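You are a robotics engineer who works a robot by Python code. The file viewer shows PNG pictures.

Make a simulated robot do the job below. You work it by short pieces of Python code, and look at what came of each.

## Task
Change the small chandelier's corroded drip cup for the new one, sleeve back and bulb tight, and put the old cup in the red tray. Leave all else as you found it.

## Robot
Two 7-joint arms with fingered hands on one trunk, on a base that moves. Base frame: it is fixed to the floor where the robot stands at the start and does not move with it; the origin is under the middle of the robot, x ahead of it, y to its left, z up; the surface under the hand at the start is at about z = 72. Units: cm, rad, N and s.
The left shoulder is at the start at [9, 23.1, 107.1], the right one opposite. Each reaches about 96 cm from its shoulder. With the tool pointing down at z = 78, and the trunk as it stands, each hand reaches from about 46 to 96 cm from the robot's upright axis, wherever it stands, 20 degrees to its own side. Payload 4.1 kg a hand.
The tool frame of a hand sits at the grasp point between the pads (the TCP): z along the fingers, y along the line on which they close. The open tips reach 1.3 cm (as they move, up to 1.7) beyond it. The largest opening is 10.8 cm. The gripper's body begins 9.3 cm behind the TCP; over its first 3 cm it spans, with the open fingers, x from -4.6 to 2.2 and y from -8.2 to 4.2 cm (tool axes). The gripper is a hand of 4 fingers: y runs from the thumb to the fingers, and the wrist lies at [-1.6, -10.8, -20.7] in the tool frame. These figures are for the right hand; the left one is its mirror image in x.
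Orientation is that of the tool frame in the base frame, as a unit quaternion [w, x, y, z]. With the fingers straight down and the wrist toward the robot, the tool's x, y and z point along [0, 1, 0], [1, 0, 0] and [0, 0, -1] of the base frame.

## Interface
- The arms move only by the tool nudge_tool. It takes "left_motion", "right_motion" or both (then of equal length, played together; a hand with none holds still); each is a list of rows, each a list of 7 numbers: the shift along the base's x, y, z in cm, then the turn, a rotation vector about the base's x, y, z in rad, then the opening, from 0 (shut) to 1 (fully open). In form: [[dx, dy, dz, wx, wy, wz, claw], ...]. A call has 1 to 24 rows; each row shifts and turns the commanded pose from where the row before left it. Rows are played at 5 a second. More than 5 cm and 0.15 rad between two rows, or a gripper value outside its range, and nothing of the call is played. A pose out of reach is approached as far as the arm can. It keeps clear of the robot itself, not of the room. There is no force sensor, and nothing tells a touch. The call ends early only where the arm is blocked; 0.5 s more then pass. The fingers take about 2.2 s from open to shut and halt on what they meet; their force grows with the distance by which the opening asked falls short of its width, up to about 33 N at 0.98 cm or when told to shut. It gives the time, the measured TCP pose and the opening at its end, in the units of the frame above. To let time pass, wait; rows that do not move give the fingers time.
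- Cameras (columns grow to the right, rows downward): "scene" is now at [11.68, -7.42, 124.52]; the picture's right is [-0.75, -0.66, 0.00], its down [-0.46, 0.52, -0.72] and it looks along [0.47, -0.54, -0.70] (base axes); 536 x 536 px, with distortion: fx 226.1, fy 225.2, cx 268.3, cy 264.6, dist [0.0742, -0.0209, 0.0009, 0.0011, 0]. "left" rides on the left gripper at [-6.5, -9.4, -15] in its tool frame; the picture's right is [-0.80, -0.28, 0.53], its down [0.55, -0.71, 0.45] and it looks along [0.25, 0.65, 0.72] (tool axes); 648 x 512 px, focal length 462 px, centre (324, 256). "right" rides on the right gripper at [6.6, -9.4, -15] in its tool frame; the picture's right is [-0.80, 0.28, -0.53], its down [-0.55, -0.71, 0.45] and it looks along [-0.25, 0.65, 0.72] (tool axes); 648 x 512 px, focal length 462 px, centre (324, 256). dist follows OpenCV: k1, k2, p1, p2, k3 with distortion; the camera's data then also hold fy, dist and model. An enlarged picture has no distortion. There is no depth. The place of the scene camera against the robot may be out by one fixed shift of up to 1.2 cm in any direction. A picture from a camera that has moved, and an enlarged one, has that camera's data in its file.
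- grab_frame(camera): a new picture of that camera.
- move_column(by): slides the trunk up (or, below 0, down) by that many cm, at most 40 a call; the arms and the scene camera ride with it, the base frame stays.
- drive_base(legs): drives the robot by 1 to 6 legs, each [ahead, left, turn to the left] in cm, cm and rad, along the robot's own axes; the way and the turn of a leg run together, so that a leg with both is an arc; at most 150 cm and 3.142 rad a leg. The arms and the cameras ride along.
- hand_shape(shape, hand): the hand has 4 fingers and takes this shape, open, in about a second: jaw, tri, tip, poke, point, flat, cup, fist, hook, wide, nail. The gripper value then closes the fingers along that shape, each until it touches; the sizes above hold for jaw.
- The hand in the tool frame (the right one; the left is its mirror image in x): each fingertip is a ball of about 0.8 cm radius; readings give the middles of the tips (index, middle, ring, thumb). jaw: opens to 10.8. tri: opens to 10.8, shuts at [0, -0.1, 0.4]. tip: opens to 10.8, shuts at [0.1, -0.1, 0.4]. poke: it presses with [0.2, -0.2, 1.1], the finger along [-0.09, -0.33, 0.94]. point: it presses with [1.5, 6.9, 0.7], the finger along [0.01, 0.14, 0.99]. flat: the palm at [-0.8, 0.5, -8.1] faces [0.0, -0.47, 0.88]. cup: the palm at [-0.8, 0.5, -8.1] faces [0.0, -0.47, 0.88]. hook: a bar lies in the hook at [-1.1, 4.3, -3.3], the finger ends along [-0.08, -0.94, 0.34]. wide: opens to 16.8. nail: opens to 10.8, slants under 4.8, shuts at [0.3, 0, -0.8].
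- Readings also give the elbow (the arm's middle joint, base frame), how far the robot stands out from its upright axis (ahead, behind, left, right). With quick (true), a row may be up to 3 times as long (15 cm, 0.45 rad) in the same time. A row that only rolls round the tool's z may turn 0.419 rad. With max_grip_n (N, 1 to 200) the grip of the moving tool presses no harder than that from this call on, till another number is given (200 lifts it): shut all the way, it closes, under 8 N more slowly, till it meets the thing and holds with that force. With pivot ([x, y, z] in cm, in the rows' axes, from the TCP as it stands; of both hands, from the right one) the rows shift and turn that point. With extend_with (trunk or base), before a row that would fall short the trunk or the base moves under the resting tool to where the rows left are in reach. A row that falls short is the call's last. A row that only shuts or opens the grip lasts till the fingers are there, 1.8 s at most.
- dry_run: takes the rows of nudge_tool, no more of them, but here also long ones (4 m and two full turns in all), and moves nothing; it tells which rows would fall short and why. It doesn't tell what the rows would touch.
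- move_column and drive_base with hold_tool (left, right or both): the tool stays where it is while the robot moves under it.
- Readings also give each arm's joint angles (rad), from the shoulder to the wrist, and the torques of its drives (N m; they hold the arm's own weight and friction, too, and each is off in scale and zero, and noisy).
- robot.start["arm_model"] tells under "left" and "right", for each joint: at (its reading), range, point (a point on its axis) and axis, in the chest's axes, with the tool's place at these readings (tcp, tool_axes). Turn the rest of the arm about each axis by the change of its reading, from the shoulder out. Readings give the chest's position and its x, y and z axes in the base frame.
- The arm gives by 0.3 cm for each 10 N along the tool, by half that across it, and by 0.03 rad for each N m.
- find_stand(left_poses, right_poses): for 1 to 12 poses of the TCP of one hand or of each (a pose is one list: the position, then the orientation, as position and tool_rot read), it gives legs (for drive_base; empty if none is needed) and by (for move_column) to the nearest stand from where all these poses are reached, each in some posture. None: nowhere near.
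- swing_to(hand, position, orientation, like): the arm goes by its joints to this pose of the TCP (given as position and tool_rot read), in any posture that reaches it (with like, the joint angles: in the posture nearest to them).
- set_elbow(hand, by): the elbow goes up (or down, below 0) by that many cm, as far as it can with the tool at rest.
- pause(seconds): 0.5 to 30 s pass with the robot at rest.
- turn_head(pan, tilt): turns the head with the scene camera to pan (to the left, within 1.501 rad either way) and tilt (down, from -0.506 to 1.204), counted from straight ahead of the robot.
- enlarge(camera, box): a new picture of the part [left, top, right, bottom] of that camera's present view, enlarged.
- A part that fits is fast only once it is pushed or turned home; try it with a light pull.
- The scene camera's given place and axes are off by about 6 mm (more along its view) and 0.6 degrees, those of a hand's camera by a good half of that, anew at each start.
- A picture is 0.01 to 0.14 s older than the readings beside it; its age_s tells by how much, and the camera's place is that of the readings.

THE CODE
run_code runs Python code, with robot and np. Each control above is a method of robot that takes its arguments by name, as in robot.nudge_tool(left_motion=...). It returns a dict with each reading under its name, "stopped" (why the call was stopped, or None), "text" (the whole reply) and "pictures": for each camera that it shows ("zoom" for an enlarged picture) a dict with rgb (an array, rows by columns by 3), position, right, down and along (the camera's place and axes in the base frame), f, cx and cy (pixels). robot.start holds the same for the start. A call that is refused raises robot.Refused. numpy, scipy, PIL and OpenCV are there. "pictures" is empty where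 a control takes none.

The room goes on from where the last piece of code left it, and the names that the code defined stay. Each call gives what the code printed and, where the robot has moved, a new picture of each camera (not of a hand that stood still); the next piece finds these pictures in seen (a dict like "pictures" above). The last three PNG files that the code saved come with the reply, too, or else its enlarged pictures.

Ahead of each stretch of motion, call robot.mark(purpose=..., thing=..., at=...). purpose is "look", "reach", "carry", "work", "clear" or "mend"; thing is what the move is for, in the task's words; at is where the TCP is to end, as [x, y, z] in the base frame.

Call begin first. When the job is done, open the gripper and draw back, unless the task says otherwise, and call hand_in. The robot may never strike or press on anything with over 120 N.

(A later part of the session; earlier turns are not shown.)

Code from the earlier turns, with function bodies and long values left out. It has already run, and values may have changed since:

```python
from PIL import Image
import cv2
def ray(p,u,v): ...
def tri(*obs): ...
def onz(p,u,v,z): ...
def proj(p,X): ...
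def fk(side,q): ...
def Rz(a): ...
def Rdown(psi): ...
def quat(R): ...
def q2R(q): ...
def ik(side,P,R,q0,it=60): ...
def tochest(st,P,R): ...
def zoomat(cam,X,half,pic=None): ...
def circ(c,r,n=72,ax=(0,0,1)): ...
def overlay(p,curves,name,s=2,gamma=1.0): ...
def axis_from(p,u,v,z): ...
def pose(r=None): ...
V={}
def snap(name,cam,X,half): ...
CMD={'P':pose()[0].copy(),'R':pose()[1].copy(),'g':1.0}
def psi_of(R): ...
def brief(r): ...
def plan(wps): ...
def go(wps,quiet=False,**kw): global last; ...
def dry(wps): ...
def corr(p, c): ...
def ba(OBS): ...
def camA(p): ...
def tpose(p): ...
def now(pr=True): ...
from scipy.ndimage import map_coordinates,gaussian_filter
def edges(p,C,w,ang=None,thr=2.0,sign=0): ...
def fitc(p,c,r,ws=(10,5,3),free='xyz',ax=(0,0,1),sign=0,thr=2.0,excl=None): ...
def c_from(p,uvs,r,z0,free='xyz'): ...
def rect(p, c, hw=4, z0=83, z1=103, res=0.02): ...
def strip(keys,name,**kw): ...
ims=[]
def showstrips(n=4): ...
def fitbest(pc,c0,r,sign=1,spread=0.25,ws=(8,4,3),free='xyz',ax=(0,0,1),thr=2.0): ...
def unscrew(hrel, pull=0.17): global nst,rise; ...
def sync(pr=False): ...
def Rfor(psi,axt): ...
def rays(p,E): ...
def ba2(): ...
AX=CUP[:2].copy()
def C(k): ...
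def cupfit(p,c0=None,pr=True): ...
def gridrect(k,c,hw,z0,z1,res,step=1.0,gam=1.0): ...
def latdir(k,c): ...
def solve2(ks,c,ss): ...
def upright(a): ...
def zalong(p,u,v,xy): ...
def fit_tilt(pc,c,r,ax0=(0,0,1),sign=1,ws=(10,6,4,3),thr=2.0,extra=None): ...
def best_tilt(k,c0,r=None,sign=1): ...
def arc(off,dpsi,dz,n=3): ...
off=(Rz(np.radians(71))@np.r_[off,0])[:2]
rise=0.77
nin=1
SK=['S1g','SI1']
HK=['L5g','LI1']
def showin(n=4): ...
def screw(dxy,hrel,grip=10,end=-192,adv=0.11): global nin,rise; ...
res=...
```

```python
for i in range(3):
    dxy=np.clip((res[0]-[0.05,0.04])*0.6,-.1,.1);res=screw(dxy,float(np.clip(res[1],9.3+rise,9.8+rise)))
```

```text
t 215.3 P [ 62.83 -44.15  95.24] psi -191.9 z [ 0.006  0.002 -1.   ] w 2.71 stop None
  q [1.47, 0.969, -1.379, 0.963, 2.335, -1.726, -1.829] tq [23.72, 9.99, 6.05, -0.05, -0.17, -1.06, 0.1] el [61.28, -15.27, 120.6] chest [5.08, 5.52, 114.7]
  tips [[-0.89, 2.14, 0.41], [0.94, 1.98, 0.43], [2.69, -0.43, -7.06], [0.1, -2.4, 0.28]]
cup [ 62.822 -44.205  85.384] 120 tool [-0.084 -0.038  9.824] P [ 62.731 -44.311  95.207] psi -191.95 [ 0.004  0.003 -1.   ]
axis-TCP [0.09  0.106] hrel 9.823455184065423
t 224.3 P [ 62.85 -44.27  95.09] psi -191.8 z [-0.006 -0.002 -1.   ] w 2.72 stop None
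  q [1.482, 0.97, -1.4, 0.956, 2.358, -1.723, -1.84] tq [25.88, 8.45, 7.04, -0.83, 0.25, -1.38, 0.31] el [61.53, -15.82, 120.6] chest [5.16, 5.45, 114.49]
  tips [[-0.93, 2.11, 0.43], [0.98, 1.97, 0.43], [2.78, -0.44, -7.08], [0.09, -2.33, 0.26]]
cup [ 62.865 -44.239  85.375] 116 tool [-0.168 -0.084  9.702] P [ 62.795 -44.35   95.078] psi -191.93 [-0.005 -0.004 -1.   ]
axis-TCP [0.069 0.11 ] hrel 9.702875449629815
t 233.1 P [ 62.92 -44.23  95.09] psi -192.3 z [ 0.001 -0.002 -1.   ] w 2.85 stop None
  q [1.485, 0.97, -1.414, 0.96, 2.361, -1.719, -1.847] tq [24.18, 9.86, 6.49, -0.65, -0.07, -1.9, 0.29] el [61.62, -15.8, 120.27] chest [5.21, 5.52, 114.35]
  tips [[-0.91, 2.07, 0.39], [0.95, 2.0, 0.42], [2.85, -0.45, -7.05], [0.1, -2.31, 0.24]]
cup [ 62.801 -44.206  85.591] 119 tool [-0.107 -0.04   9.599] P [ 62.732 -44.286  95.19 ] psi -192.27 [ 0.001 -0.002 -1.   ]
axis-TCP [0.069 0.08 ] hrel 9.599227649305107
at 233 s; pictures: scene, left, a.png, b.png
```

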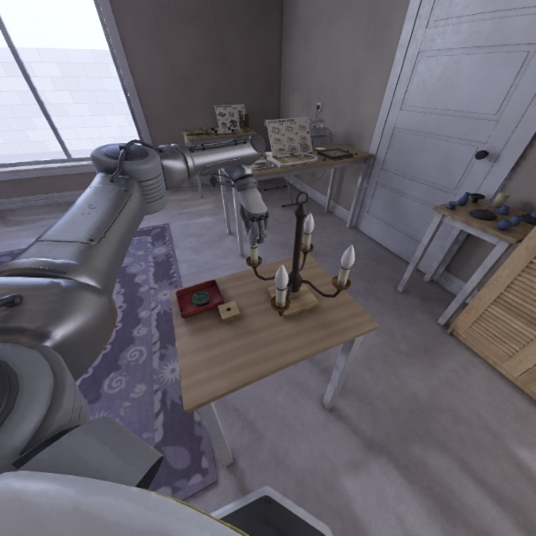

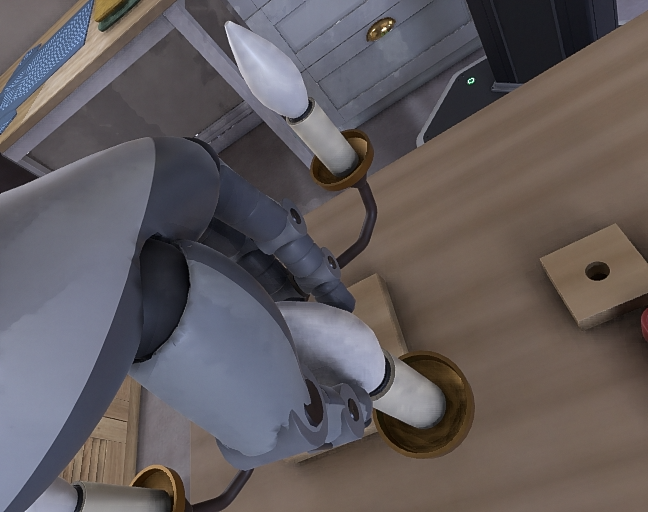

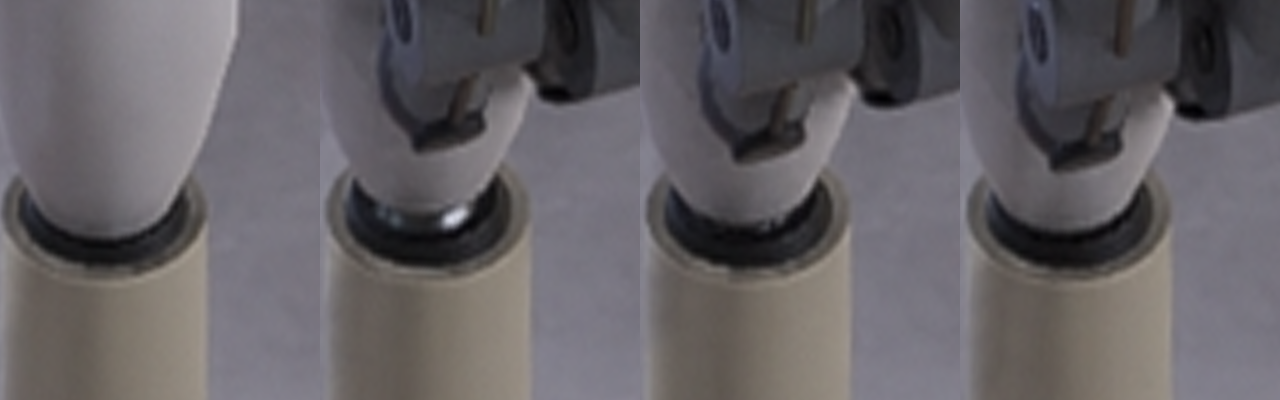

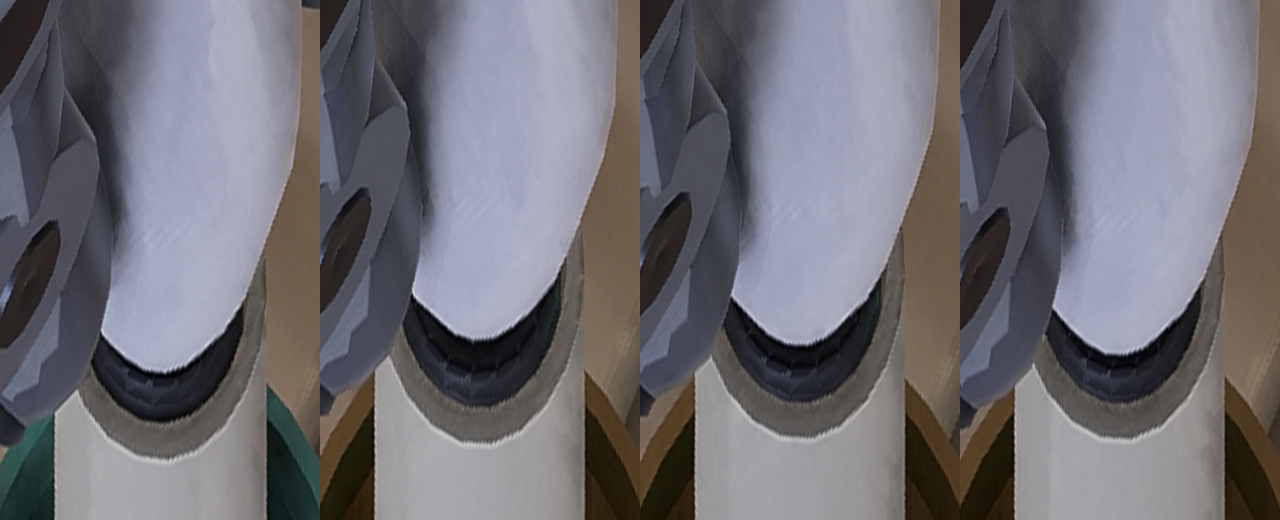

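```python
dxy=np.clip((res[0]-[0.05,0.04])*0.6,-.1,.1);res=screw(dxy,float(np.clip(res[1],9.3+rise,9.8+rise)),adv=0.09)
print(now()[0])
```

```text
t 241.8 P [ 62.86 -44.1   94.84] psi -191.4 z [ 0.008 -0.001 -1.   ] w 2.77 stop None
  q [1.491, 0.977, -1.419, 0.972, 2.361, -1.709, -1.831] tq [25.31, 9.01, 6.27, -1.42, -0.6, -1.51, 0.07] el [61.46, -15.42, 120.15] chest [5.07, 5.44, 114.13]
  tips [[-0.99, 2.1, 0.53], [1.01, 2.1, 0.46], [2.64, -0.58, -7.11], [0.11, -2.3, 0.29]]
cup [ 62.758 -44.179  85.252] 117 tool [-0.017  0.092  9.459] P [ 62.769 -44.228  94.71 ] psi -191.41 [ 0.008  0.001 -1.   ]
axis-TCP [-0.011  0.049] hrel 9.458945546509923
true P [ 62.769 -44.228  94.71 ] psi -191.41 z [ 0.008  0.001 -1.   ] | cmd [ 62.837 -44.234  95.091] -192.00 [ 0.  0. -1.]
[ 62.769 -44.228  94.71 ]
at 242 s; pictures: scene, a.png, b.png
```

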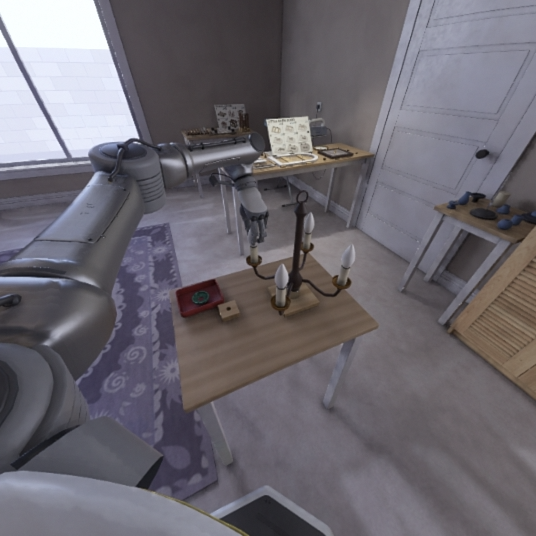

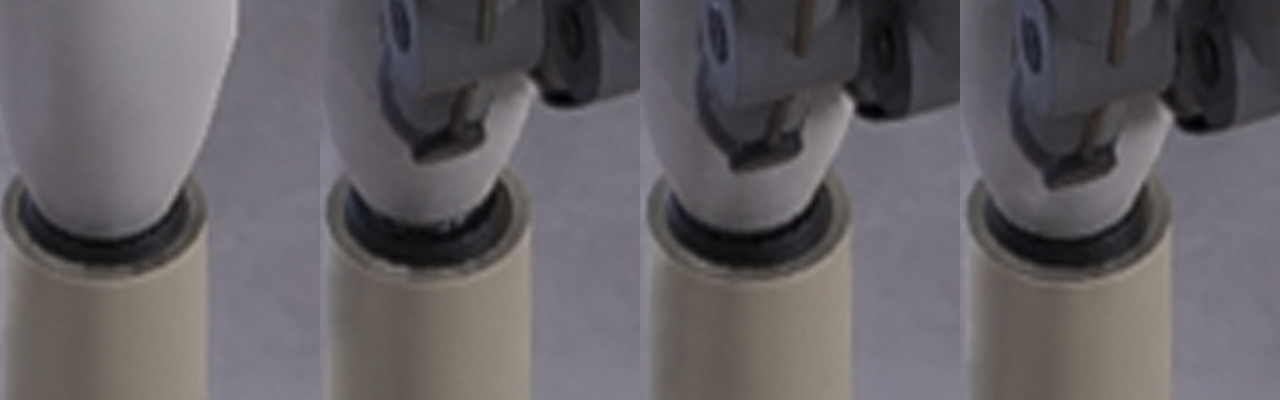

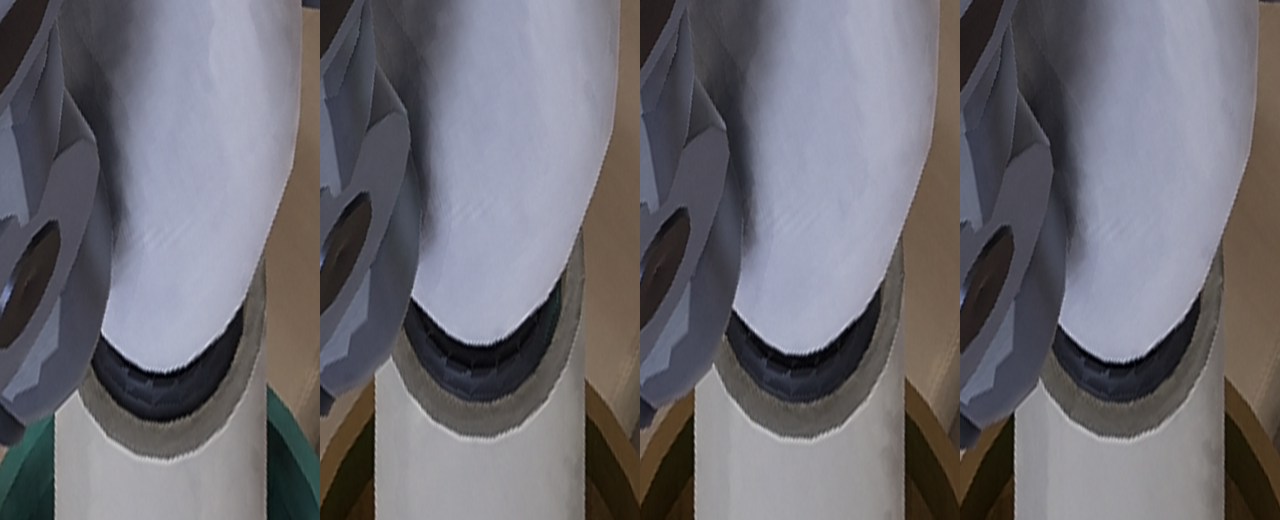

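```python
def lz(name):
    p=robot.enlarge(camera='left',box=[275,290,415,400])['pictures']['zoom'];V[name]=dict(p,cam='left',tool=pose());return p['rgb']
i0=lz('T0');snap('TS0','scene',[*AX,95],45)
dry([(None,Rdown(-215),None)])
go([(None,Rdown(-203),None,3,0.07)])
i1=lz('T1');snap('TS1','scene',[*AX,95],45);now()
def enh(i): return (255*(i/255.)**0.8).astype(np.uint8)
Image.fromarray(np.hstack([enh(i0),enh(i1)])).save('b.png')
strip(['S1g','TS0','TS1'],'a.png',hw=2,z0=90.5,z1=95.5,res=0.0125)
```

```text
every row is in reach
left fingertips at the last pose, as now bent (base frame): [[61.9, -41.9, 94.3], [60.7, -43.6, 94.4], [61.8, -46.5, 101.9], [64.9, -45.4, 94.6]]
t 242.9 P [ 63.01 -43.96  94.78] psi -202.2 z [ 0.005  0.003 -1.   ] w 2.85 stop None
  q [1.491, 0.913, -1.396, 0.89, 2.304, -1.838, -1.99] tq [27.07, 9.03, 6.32, -0.67, -0.29, -0.94, -0.08] el [60.05, -17.27, 119.42] chest [5.08, 5.49, 114.12]
  tips [[-0.99, 2.0, 0.32], [1.01, 2.1, 0.47], [2.64, -0.58, -7.11], [0.08, -2.2, 0.27]]
true P [ 62.948 -44.143  94.878] psi -202.12 z [ 0.005  0.003 -1.   ] | cmd [ 62.837 -44.234  95.091] -203.00 [ 0.  0. -1.]
at 243 s; pictures: scene, left, b.png, a.png
```

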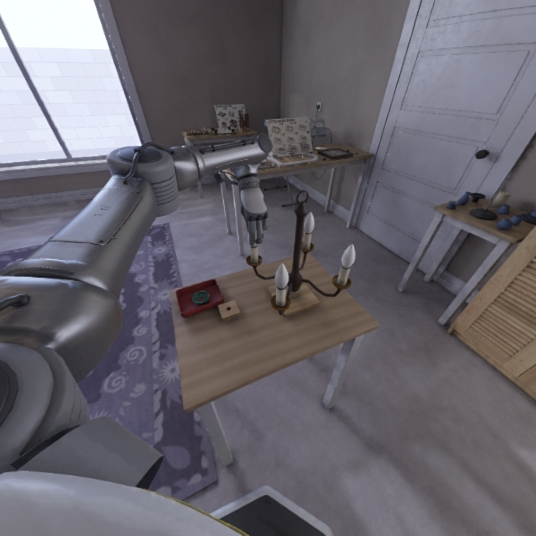

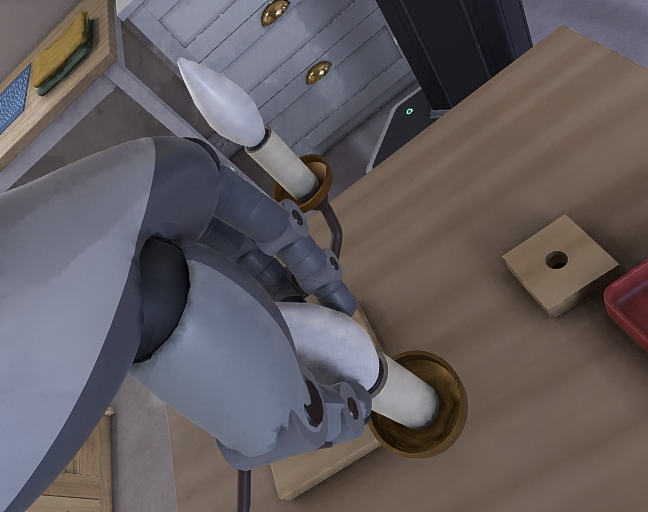

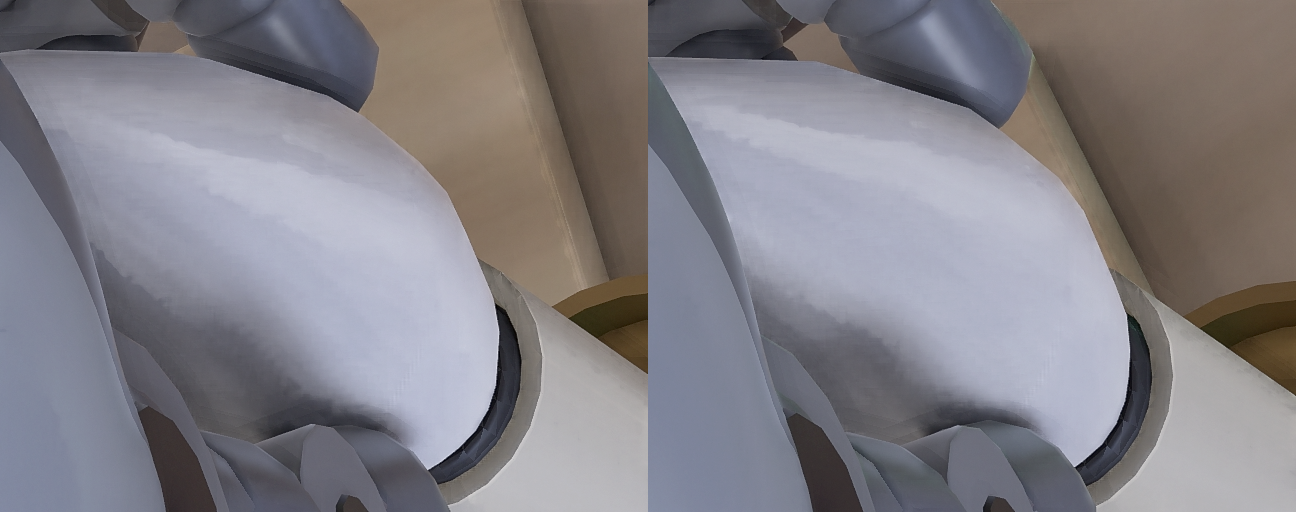

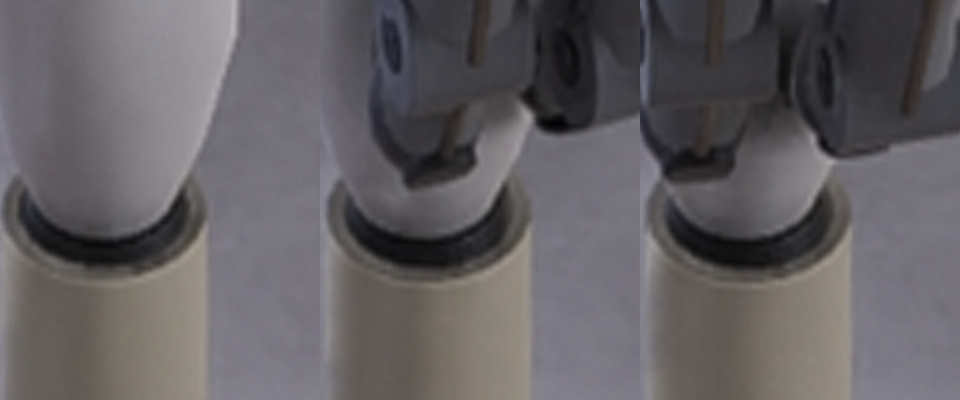

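```python
def sl(k):
    pc=C(k);P,R=tpose(V[k]);c,r_,n,E=fitbest(pc,[P[0],P[1],P[2]-3.85],1.085,free='xy',spread=.08,ws=(10,5,3));return c,n
for k,vs in dict(T0=[(197,53),(447,193),(330,97),(498,335)],T1=[(164,60),(436,212),(377,147),(482,345)]).items():
    c,n=sl(k);pc=C(k);print(k,c,n)
    for (u,v),dz in zip(vs,[5.35,2.55,3.7,0.9]):
        X=onz(pc,u,v,c[2]+dz)-c;print('  ',(u,v),'r %.2f az %.1f'%(np.hypot(*X[:2]),np.degrees(np.arctan2(X[1],X[0]))))
# outline radius against angle, to show the corners
import matplotlib;matplotlib.use('Agg')
ims=[]
for k in('T0','T1'):
    g=V[k]['rgb'].astype(float);g=g[...,2]-0.5*g[...,0]
    e=np.hypot(*np.gradient(gaussian_filter(g,1.0)));ims.append(np.clip(e*25,0,255).astype(np.uint8))
Image.fromarray(np.hstack(ims)).save('b.png')
```

```text
T0 [ 62.608 -44.259  90.86 ] 61
   (197, 53) r 1.38 az 118.3
   (447, 193) r 1.76 az 83.3
   (330, 97) r 1.72 az 110.8
   (498, 335) r 1.27 az 56.6
T1 [ 62.797 -44.112  91.028] 50
   (164, 60) r 1.24 az 122.3
   (436, 212) r 1.56 az 69.6
   (377, 147) r 1.66 az 75.5
   (482, 345) r 1.07 az 41.9
Traceback (most recent call last):
  File "code73", line 8, in <module>
    import matplotlib;matplotlib.use('Agg')
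    ^^^^^^^^^^^^^^^^^
ModuleNotFoundError: No module named 'matplotlib'
at 243 s; pictures: none, as the robot has not moved
```

```python
def outline(k,cen):
    im=gaussian_filter(V[k]['rgb'].astype(float),(0.8,0.8,0));g=im[...,2]
    pts=[]
    guess=np.array([(40,50),(200,54),(330,98),(420,160),(450,196),(480,262),(498,335),(494,400),(465,445)],float)+cen
    s=np.r_[0,np.cumsum(np.linalg.norm(np.diff(guess,axis=0),axis=1))];ss=np.arange(0,s[-1],2.)
    G=np.stack([np.interp(ss,s,guess[:,i]) for i in(0,1)],1);G=gaussian_filter(G,(8,0),mode='nearest')
    t=np.gradient(G,axis=0);t/=np.linalg.norm(t,axis=1)[:,None];n=np.stack([t[:,1],-t[:,0]],1)
    u=np.arange(-12,12,.1)
    for Gi,ni in zip(G,n):
        q=Gi+u[:,None]*ni;pr=map_coordinates(g,[q[:,1],q[:,0]],order=3,prefilter=False);d=pr[:-20]-pr[20:]
        pts.append(q[np.argmax(d)+10])
    return np.array(pts)
ims=[]
for k,cen in(('T0',(0,0)),('T1',(-16,8))):
    O=outline(k,cen);Os=gaussian_filter(O,(1,0),mode='nearest')
    ap=cv2.approxPolyDP(Os.astype(np.float32)[:,None,:],0.7,False)[:,0]
    print(k,np.round(ap-np.array(cen)).astype(int).tolist())
    im=V[k]['rgb'].copy()
    for a_ in ap:cv2.circle(im,(int(a_[0]),int(a_[1])),3,(255,0,0),-1)
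    ims.append(im)
Image.fromarray(np.hstack(ims)).save('b.png')
```

```text
T0 [[47, 49], [168, 52], [174, 51], [180, 48], [188, 55], [211, 59], [328, 95], [364, 117], [418, 161], [447, 194], [465, 231], [493, 298], [495, 310], [499, 332], [495, 386], [487, 410], [476, 429], [469, 437]]
T1 [[47, 49], [184, 53], [325, 96], [338, 101], [370, 123], [425, 168], [452, 205], [483, 276], [494, 308], [498, 346], [496, 368], [493, 391], [484, 415], [468, 437]]
at 243 s; pictures: b.png
```

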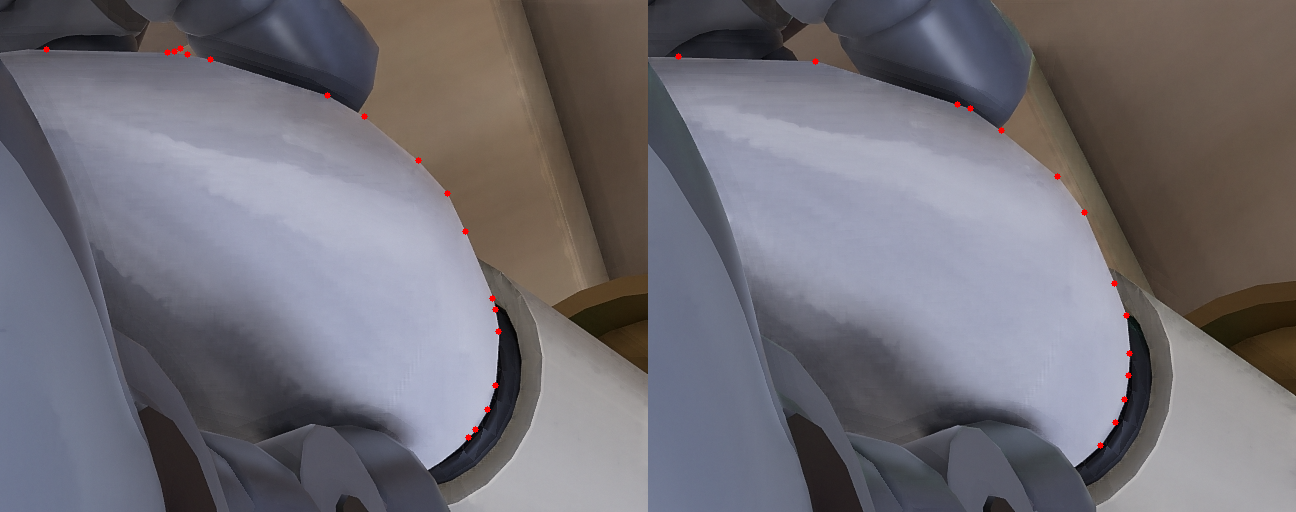

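```python
sync()
robot.mark(purpose='clear',thing='bulb, screwed in tight',at=[62,-25,110])
go([(None,None,.36),(None,None,.52),(CMD['P']+[0,0,8],Rdown(-190),.6,2.8),([62.5,-35,108],Rdown(-160),.85,3.5),([62,-25,110],Rdown(-130),1.0,3.5)])
snap('SF','scene',[*AX,92],45);snap('LF','left',[*AX,92],70);snap('SF2','scene',[58,-38,85],110)
Image.fromarray(np.hstack([gridrect('S1g',AX,3.5,81,101,.02,gam=.8),gridrect('SF',AX,3.5,81,101,.02,gam=.8)])).save('b.png')
Image.fromarray(V['LF']['rgb']).save('a.png');Image.fromarray(V['SF2']['rgb']).resize((1072,1072),Image.BICUBIC).save('c.png')
```

```text
t 247.4 P [ 62.1  -24.88 110.13] psi -130.2 z [ 0.003  0.009 -1.   ] w 10.57 stop None
  q [1.702, 1.854, -1.445, 1.991, 2.321, -1.141, -0.649] tq [12.02, -0.1, 9.51, -3.62, -0.34, 0.58, 0.03] el [64.74, 16.48, 129.07] chest [5.12, 5.87, 114.66]
  tips [[-1.01, 6.02, 0.37], [0.89, 6.16, 0.39], [2.63, -0.77, -6.03], [0.67, -5.99, 0.31]]
at 247 s; pictures: scene, left, b.png, a.png, c.png
```

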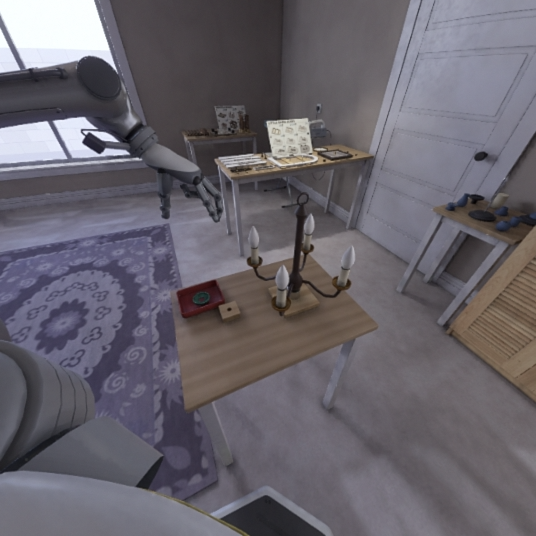

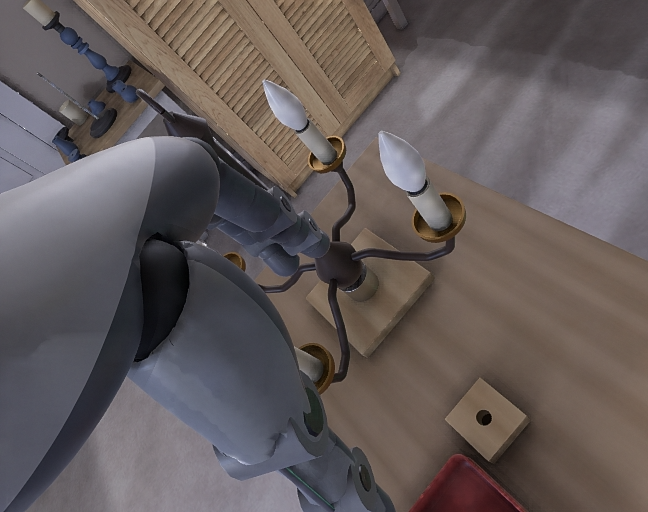

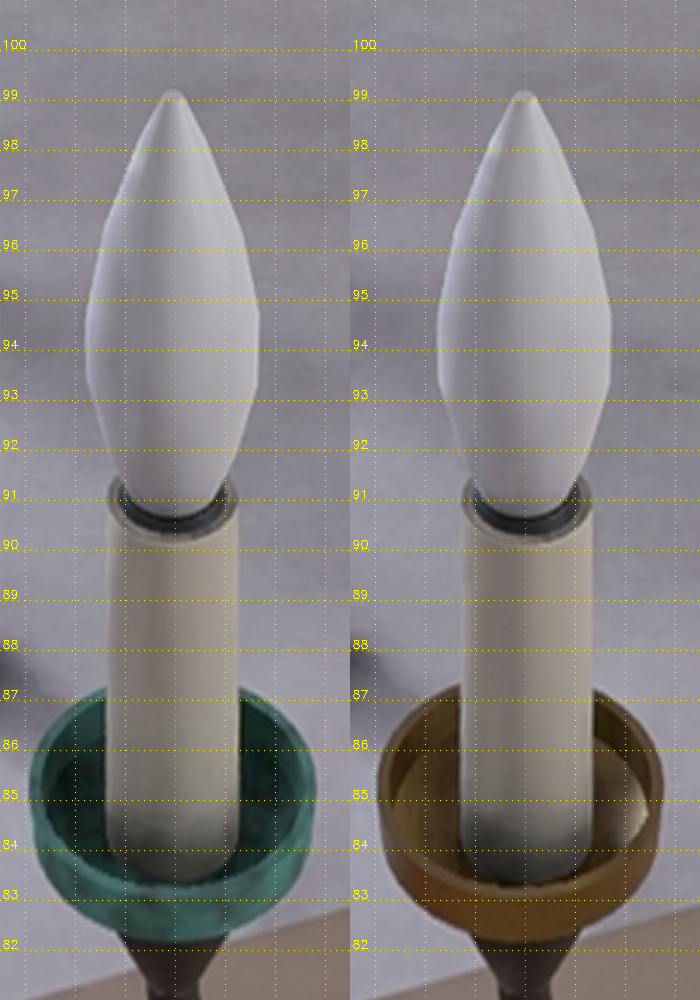

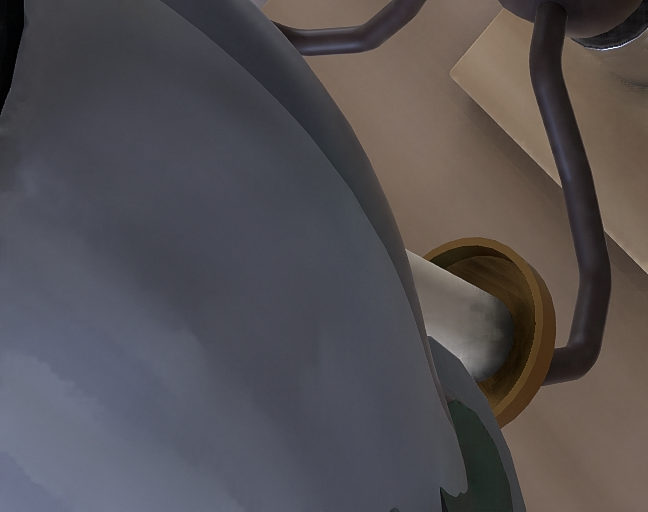

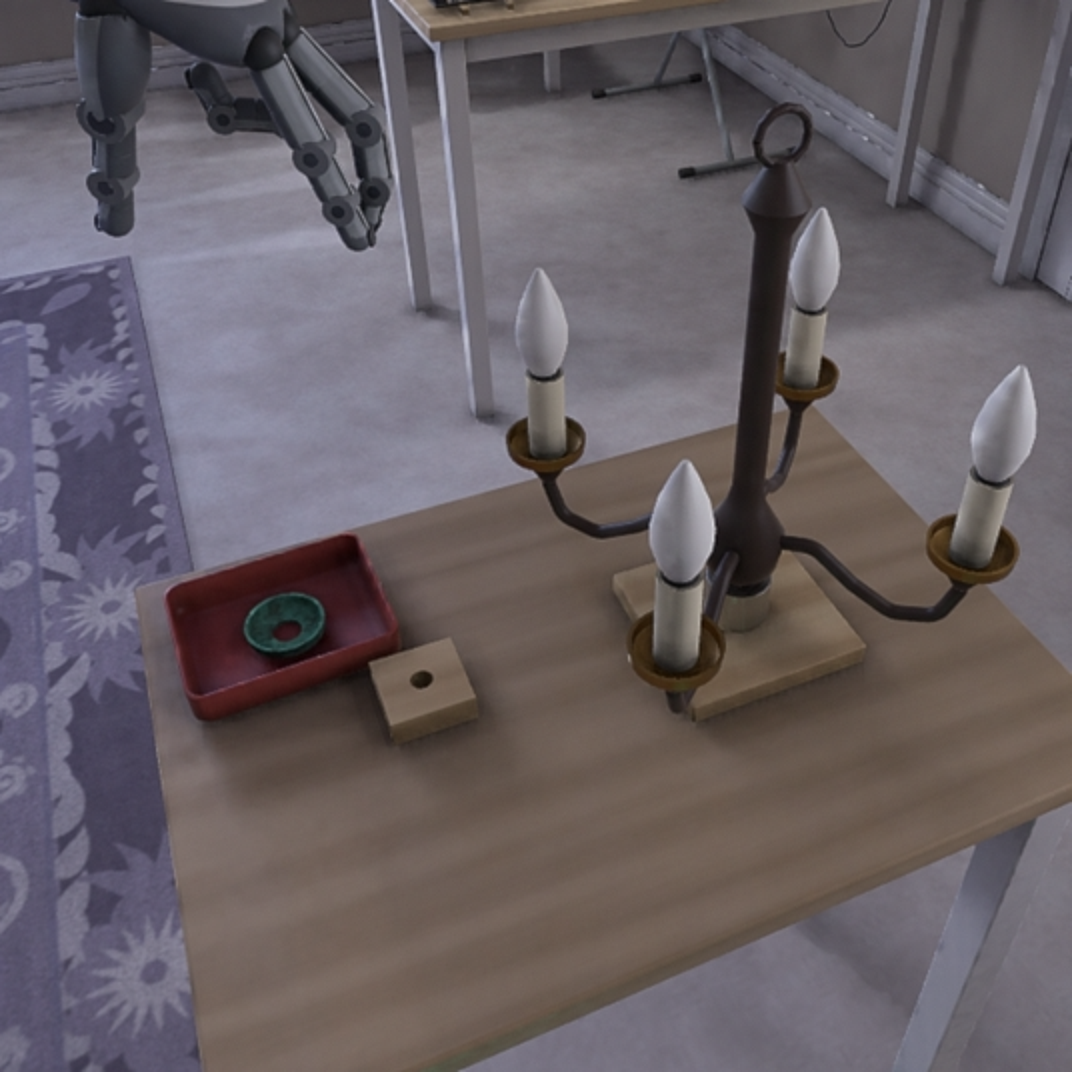

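Request:
hand_in()

```text
Handed in.
```

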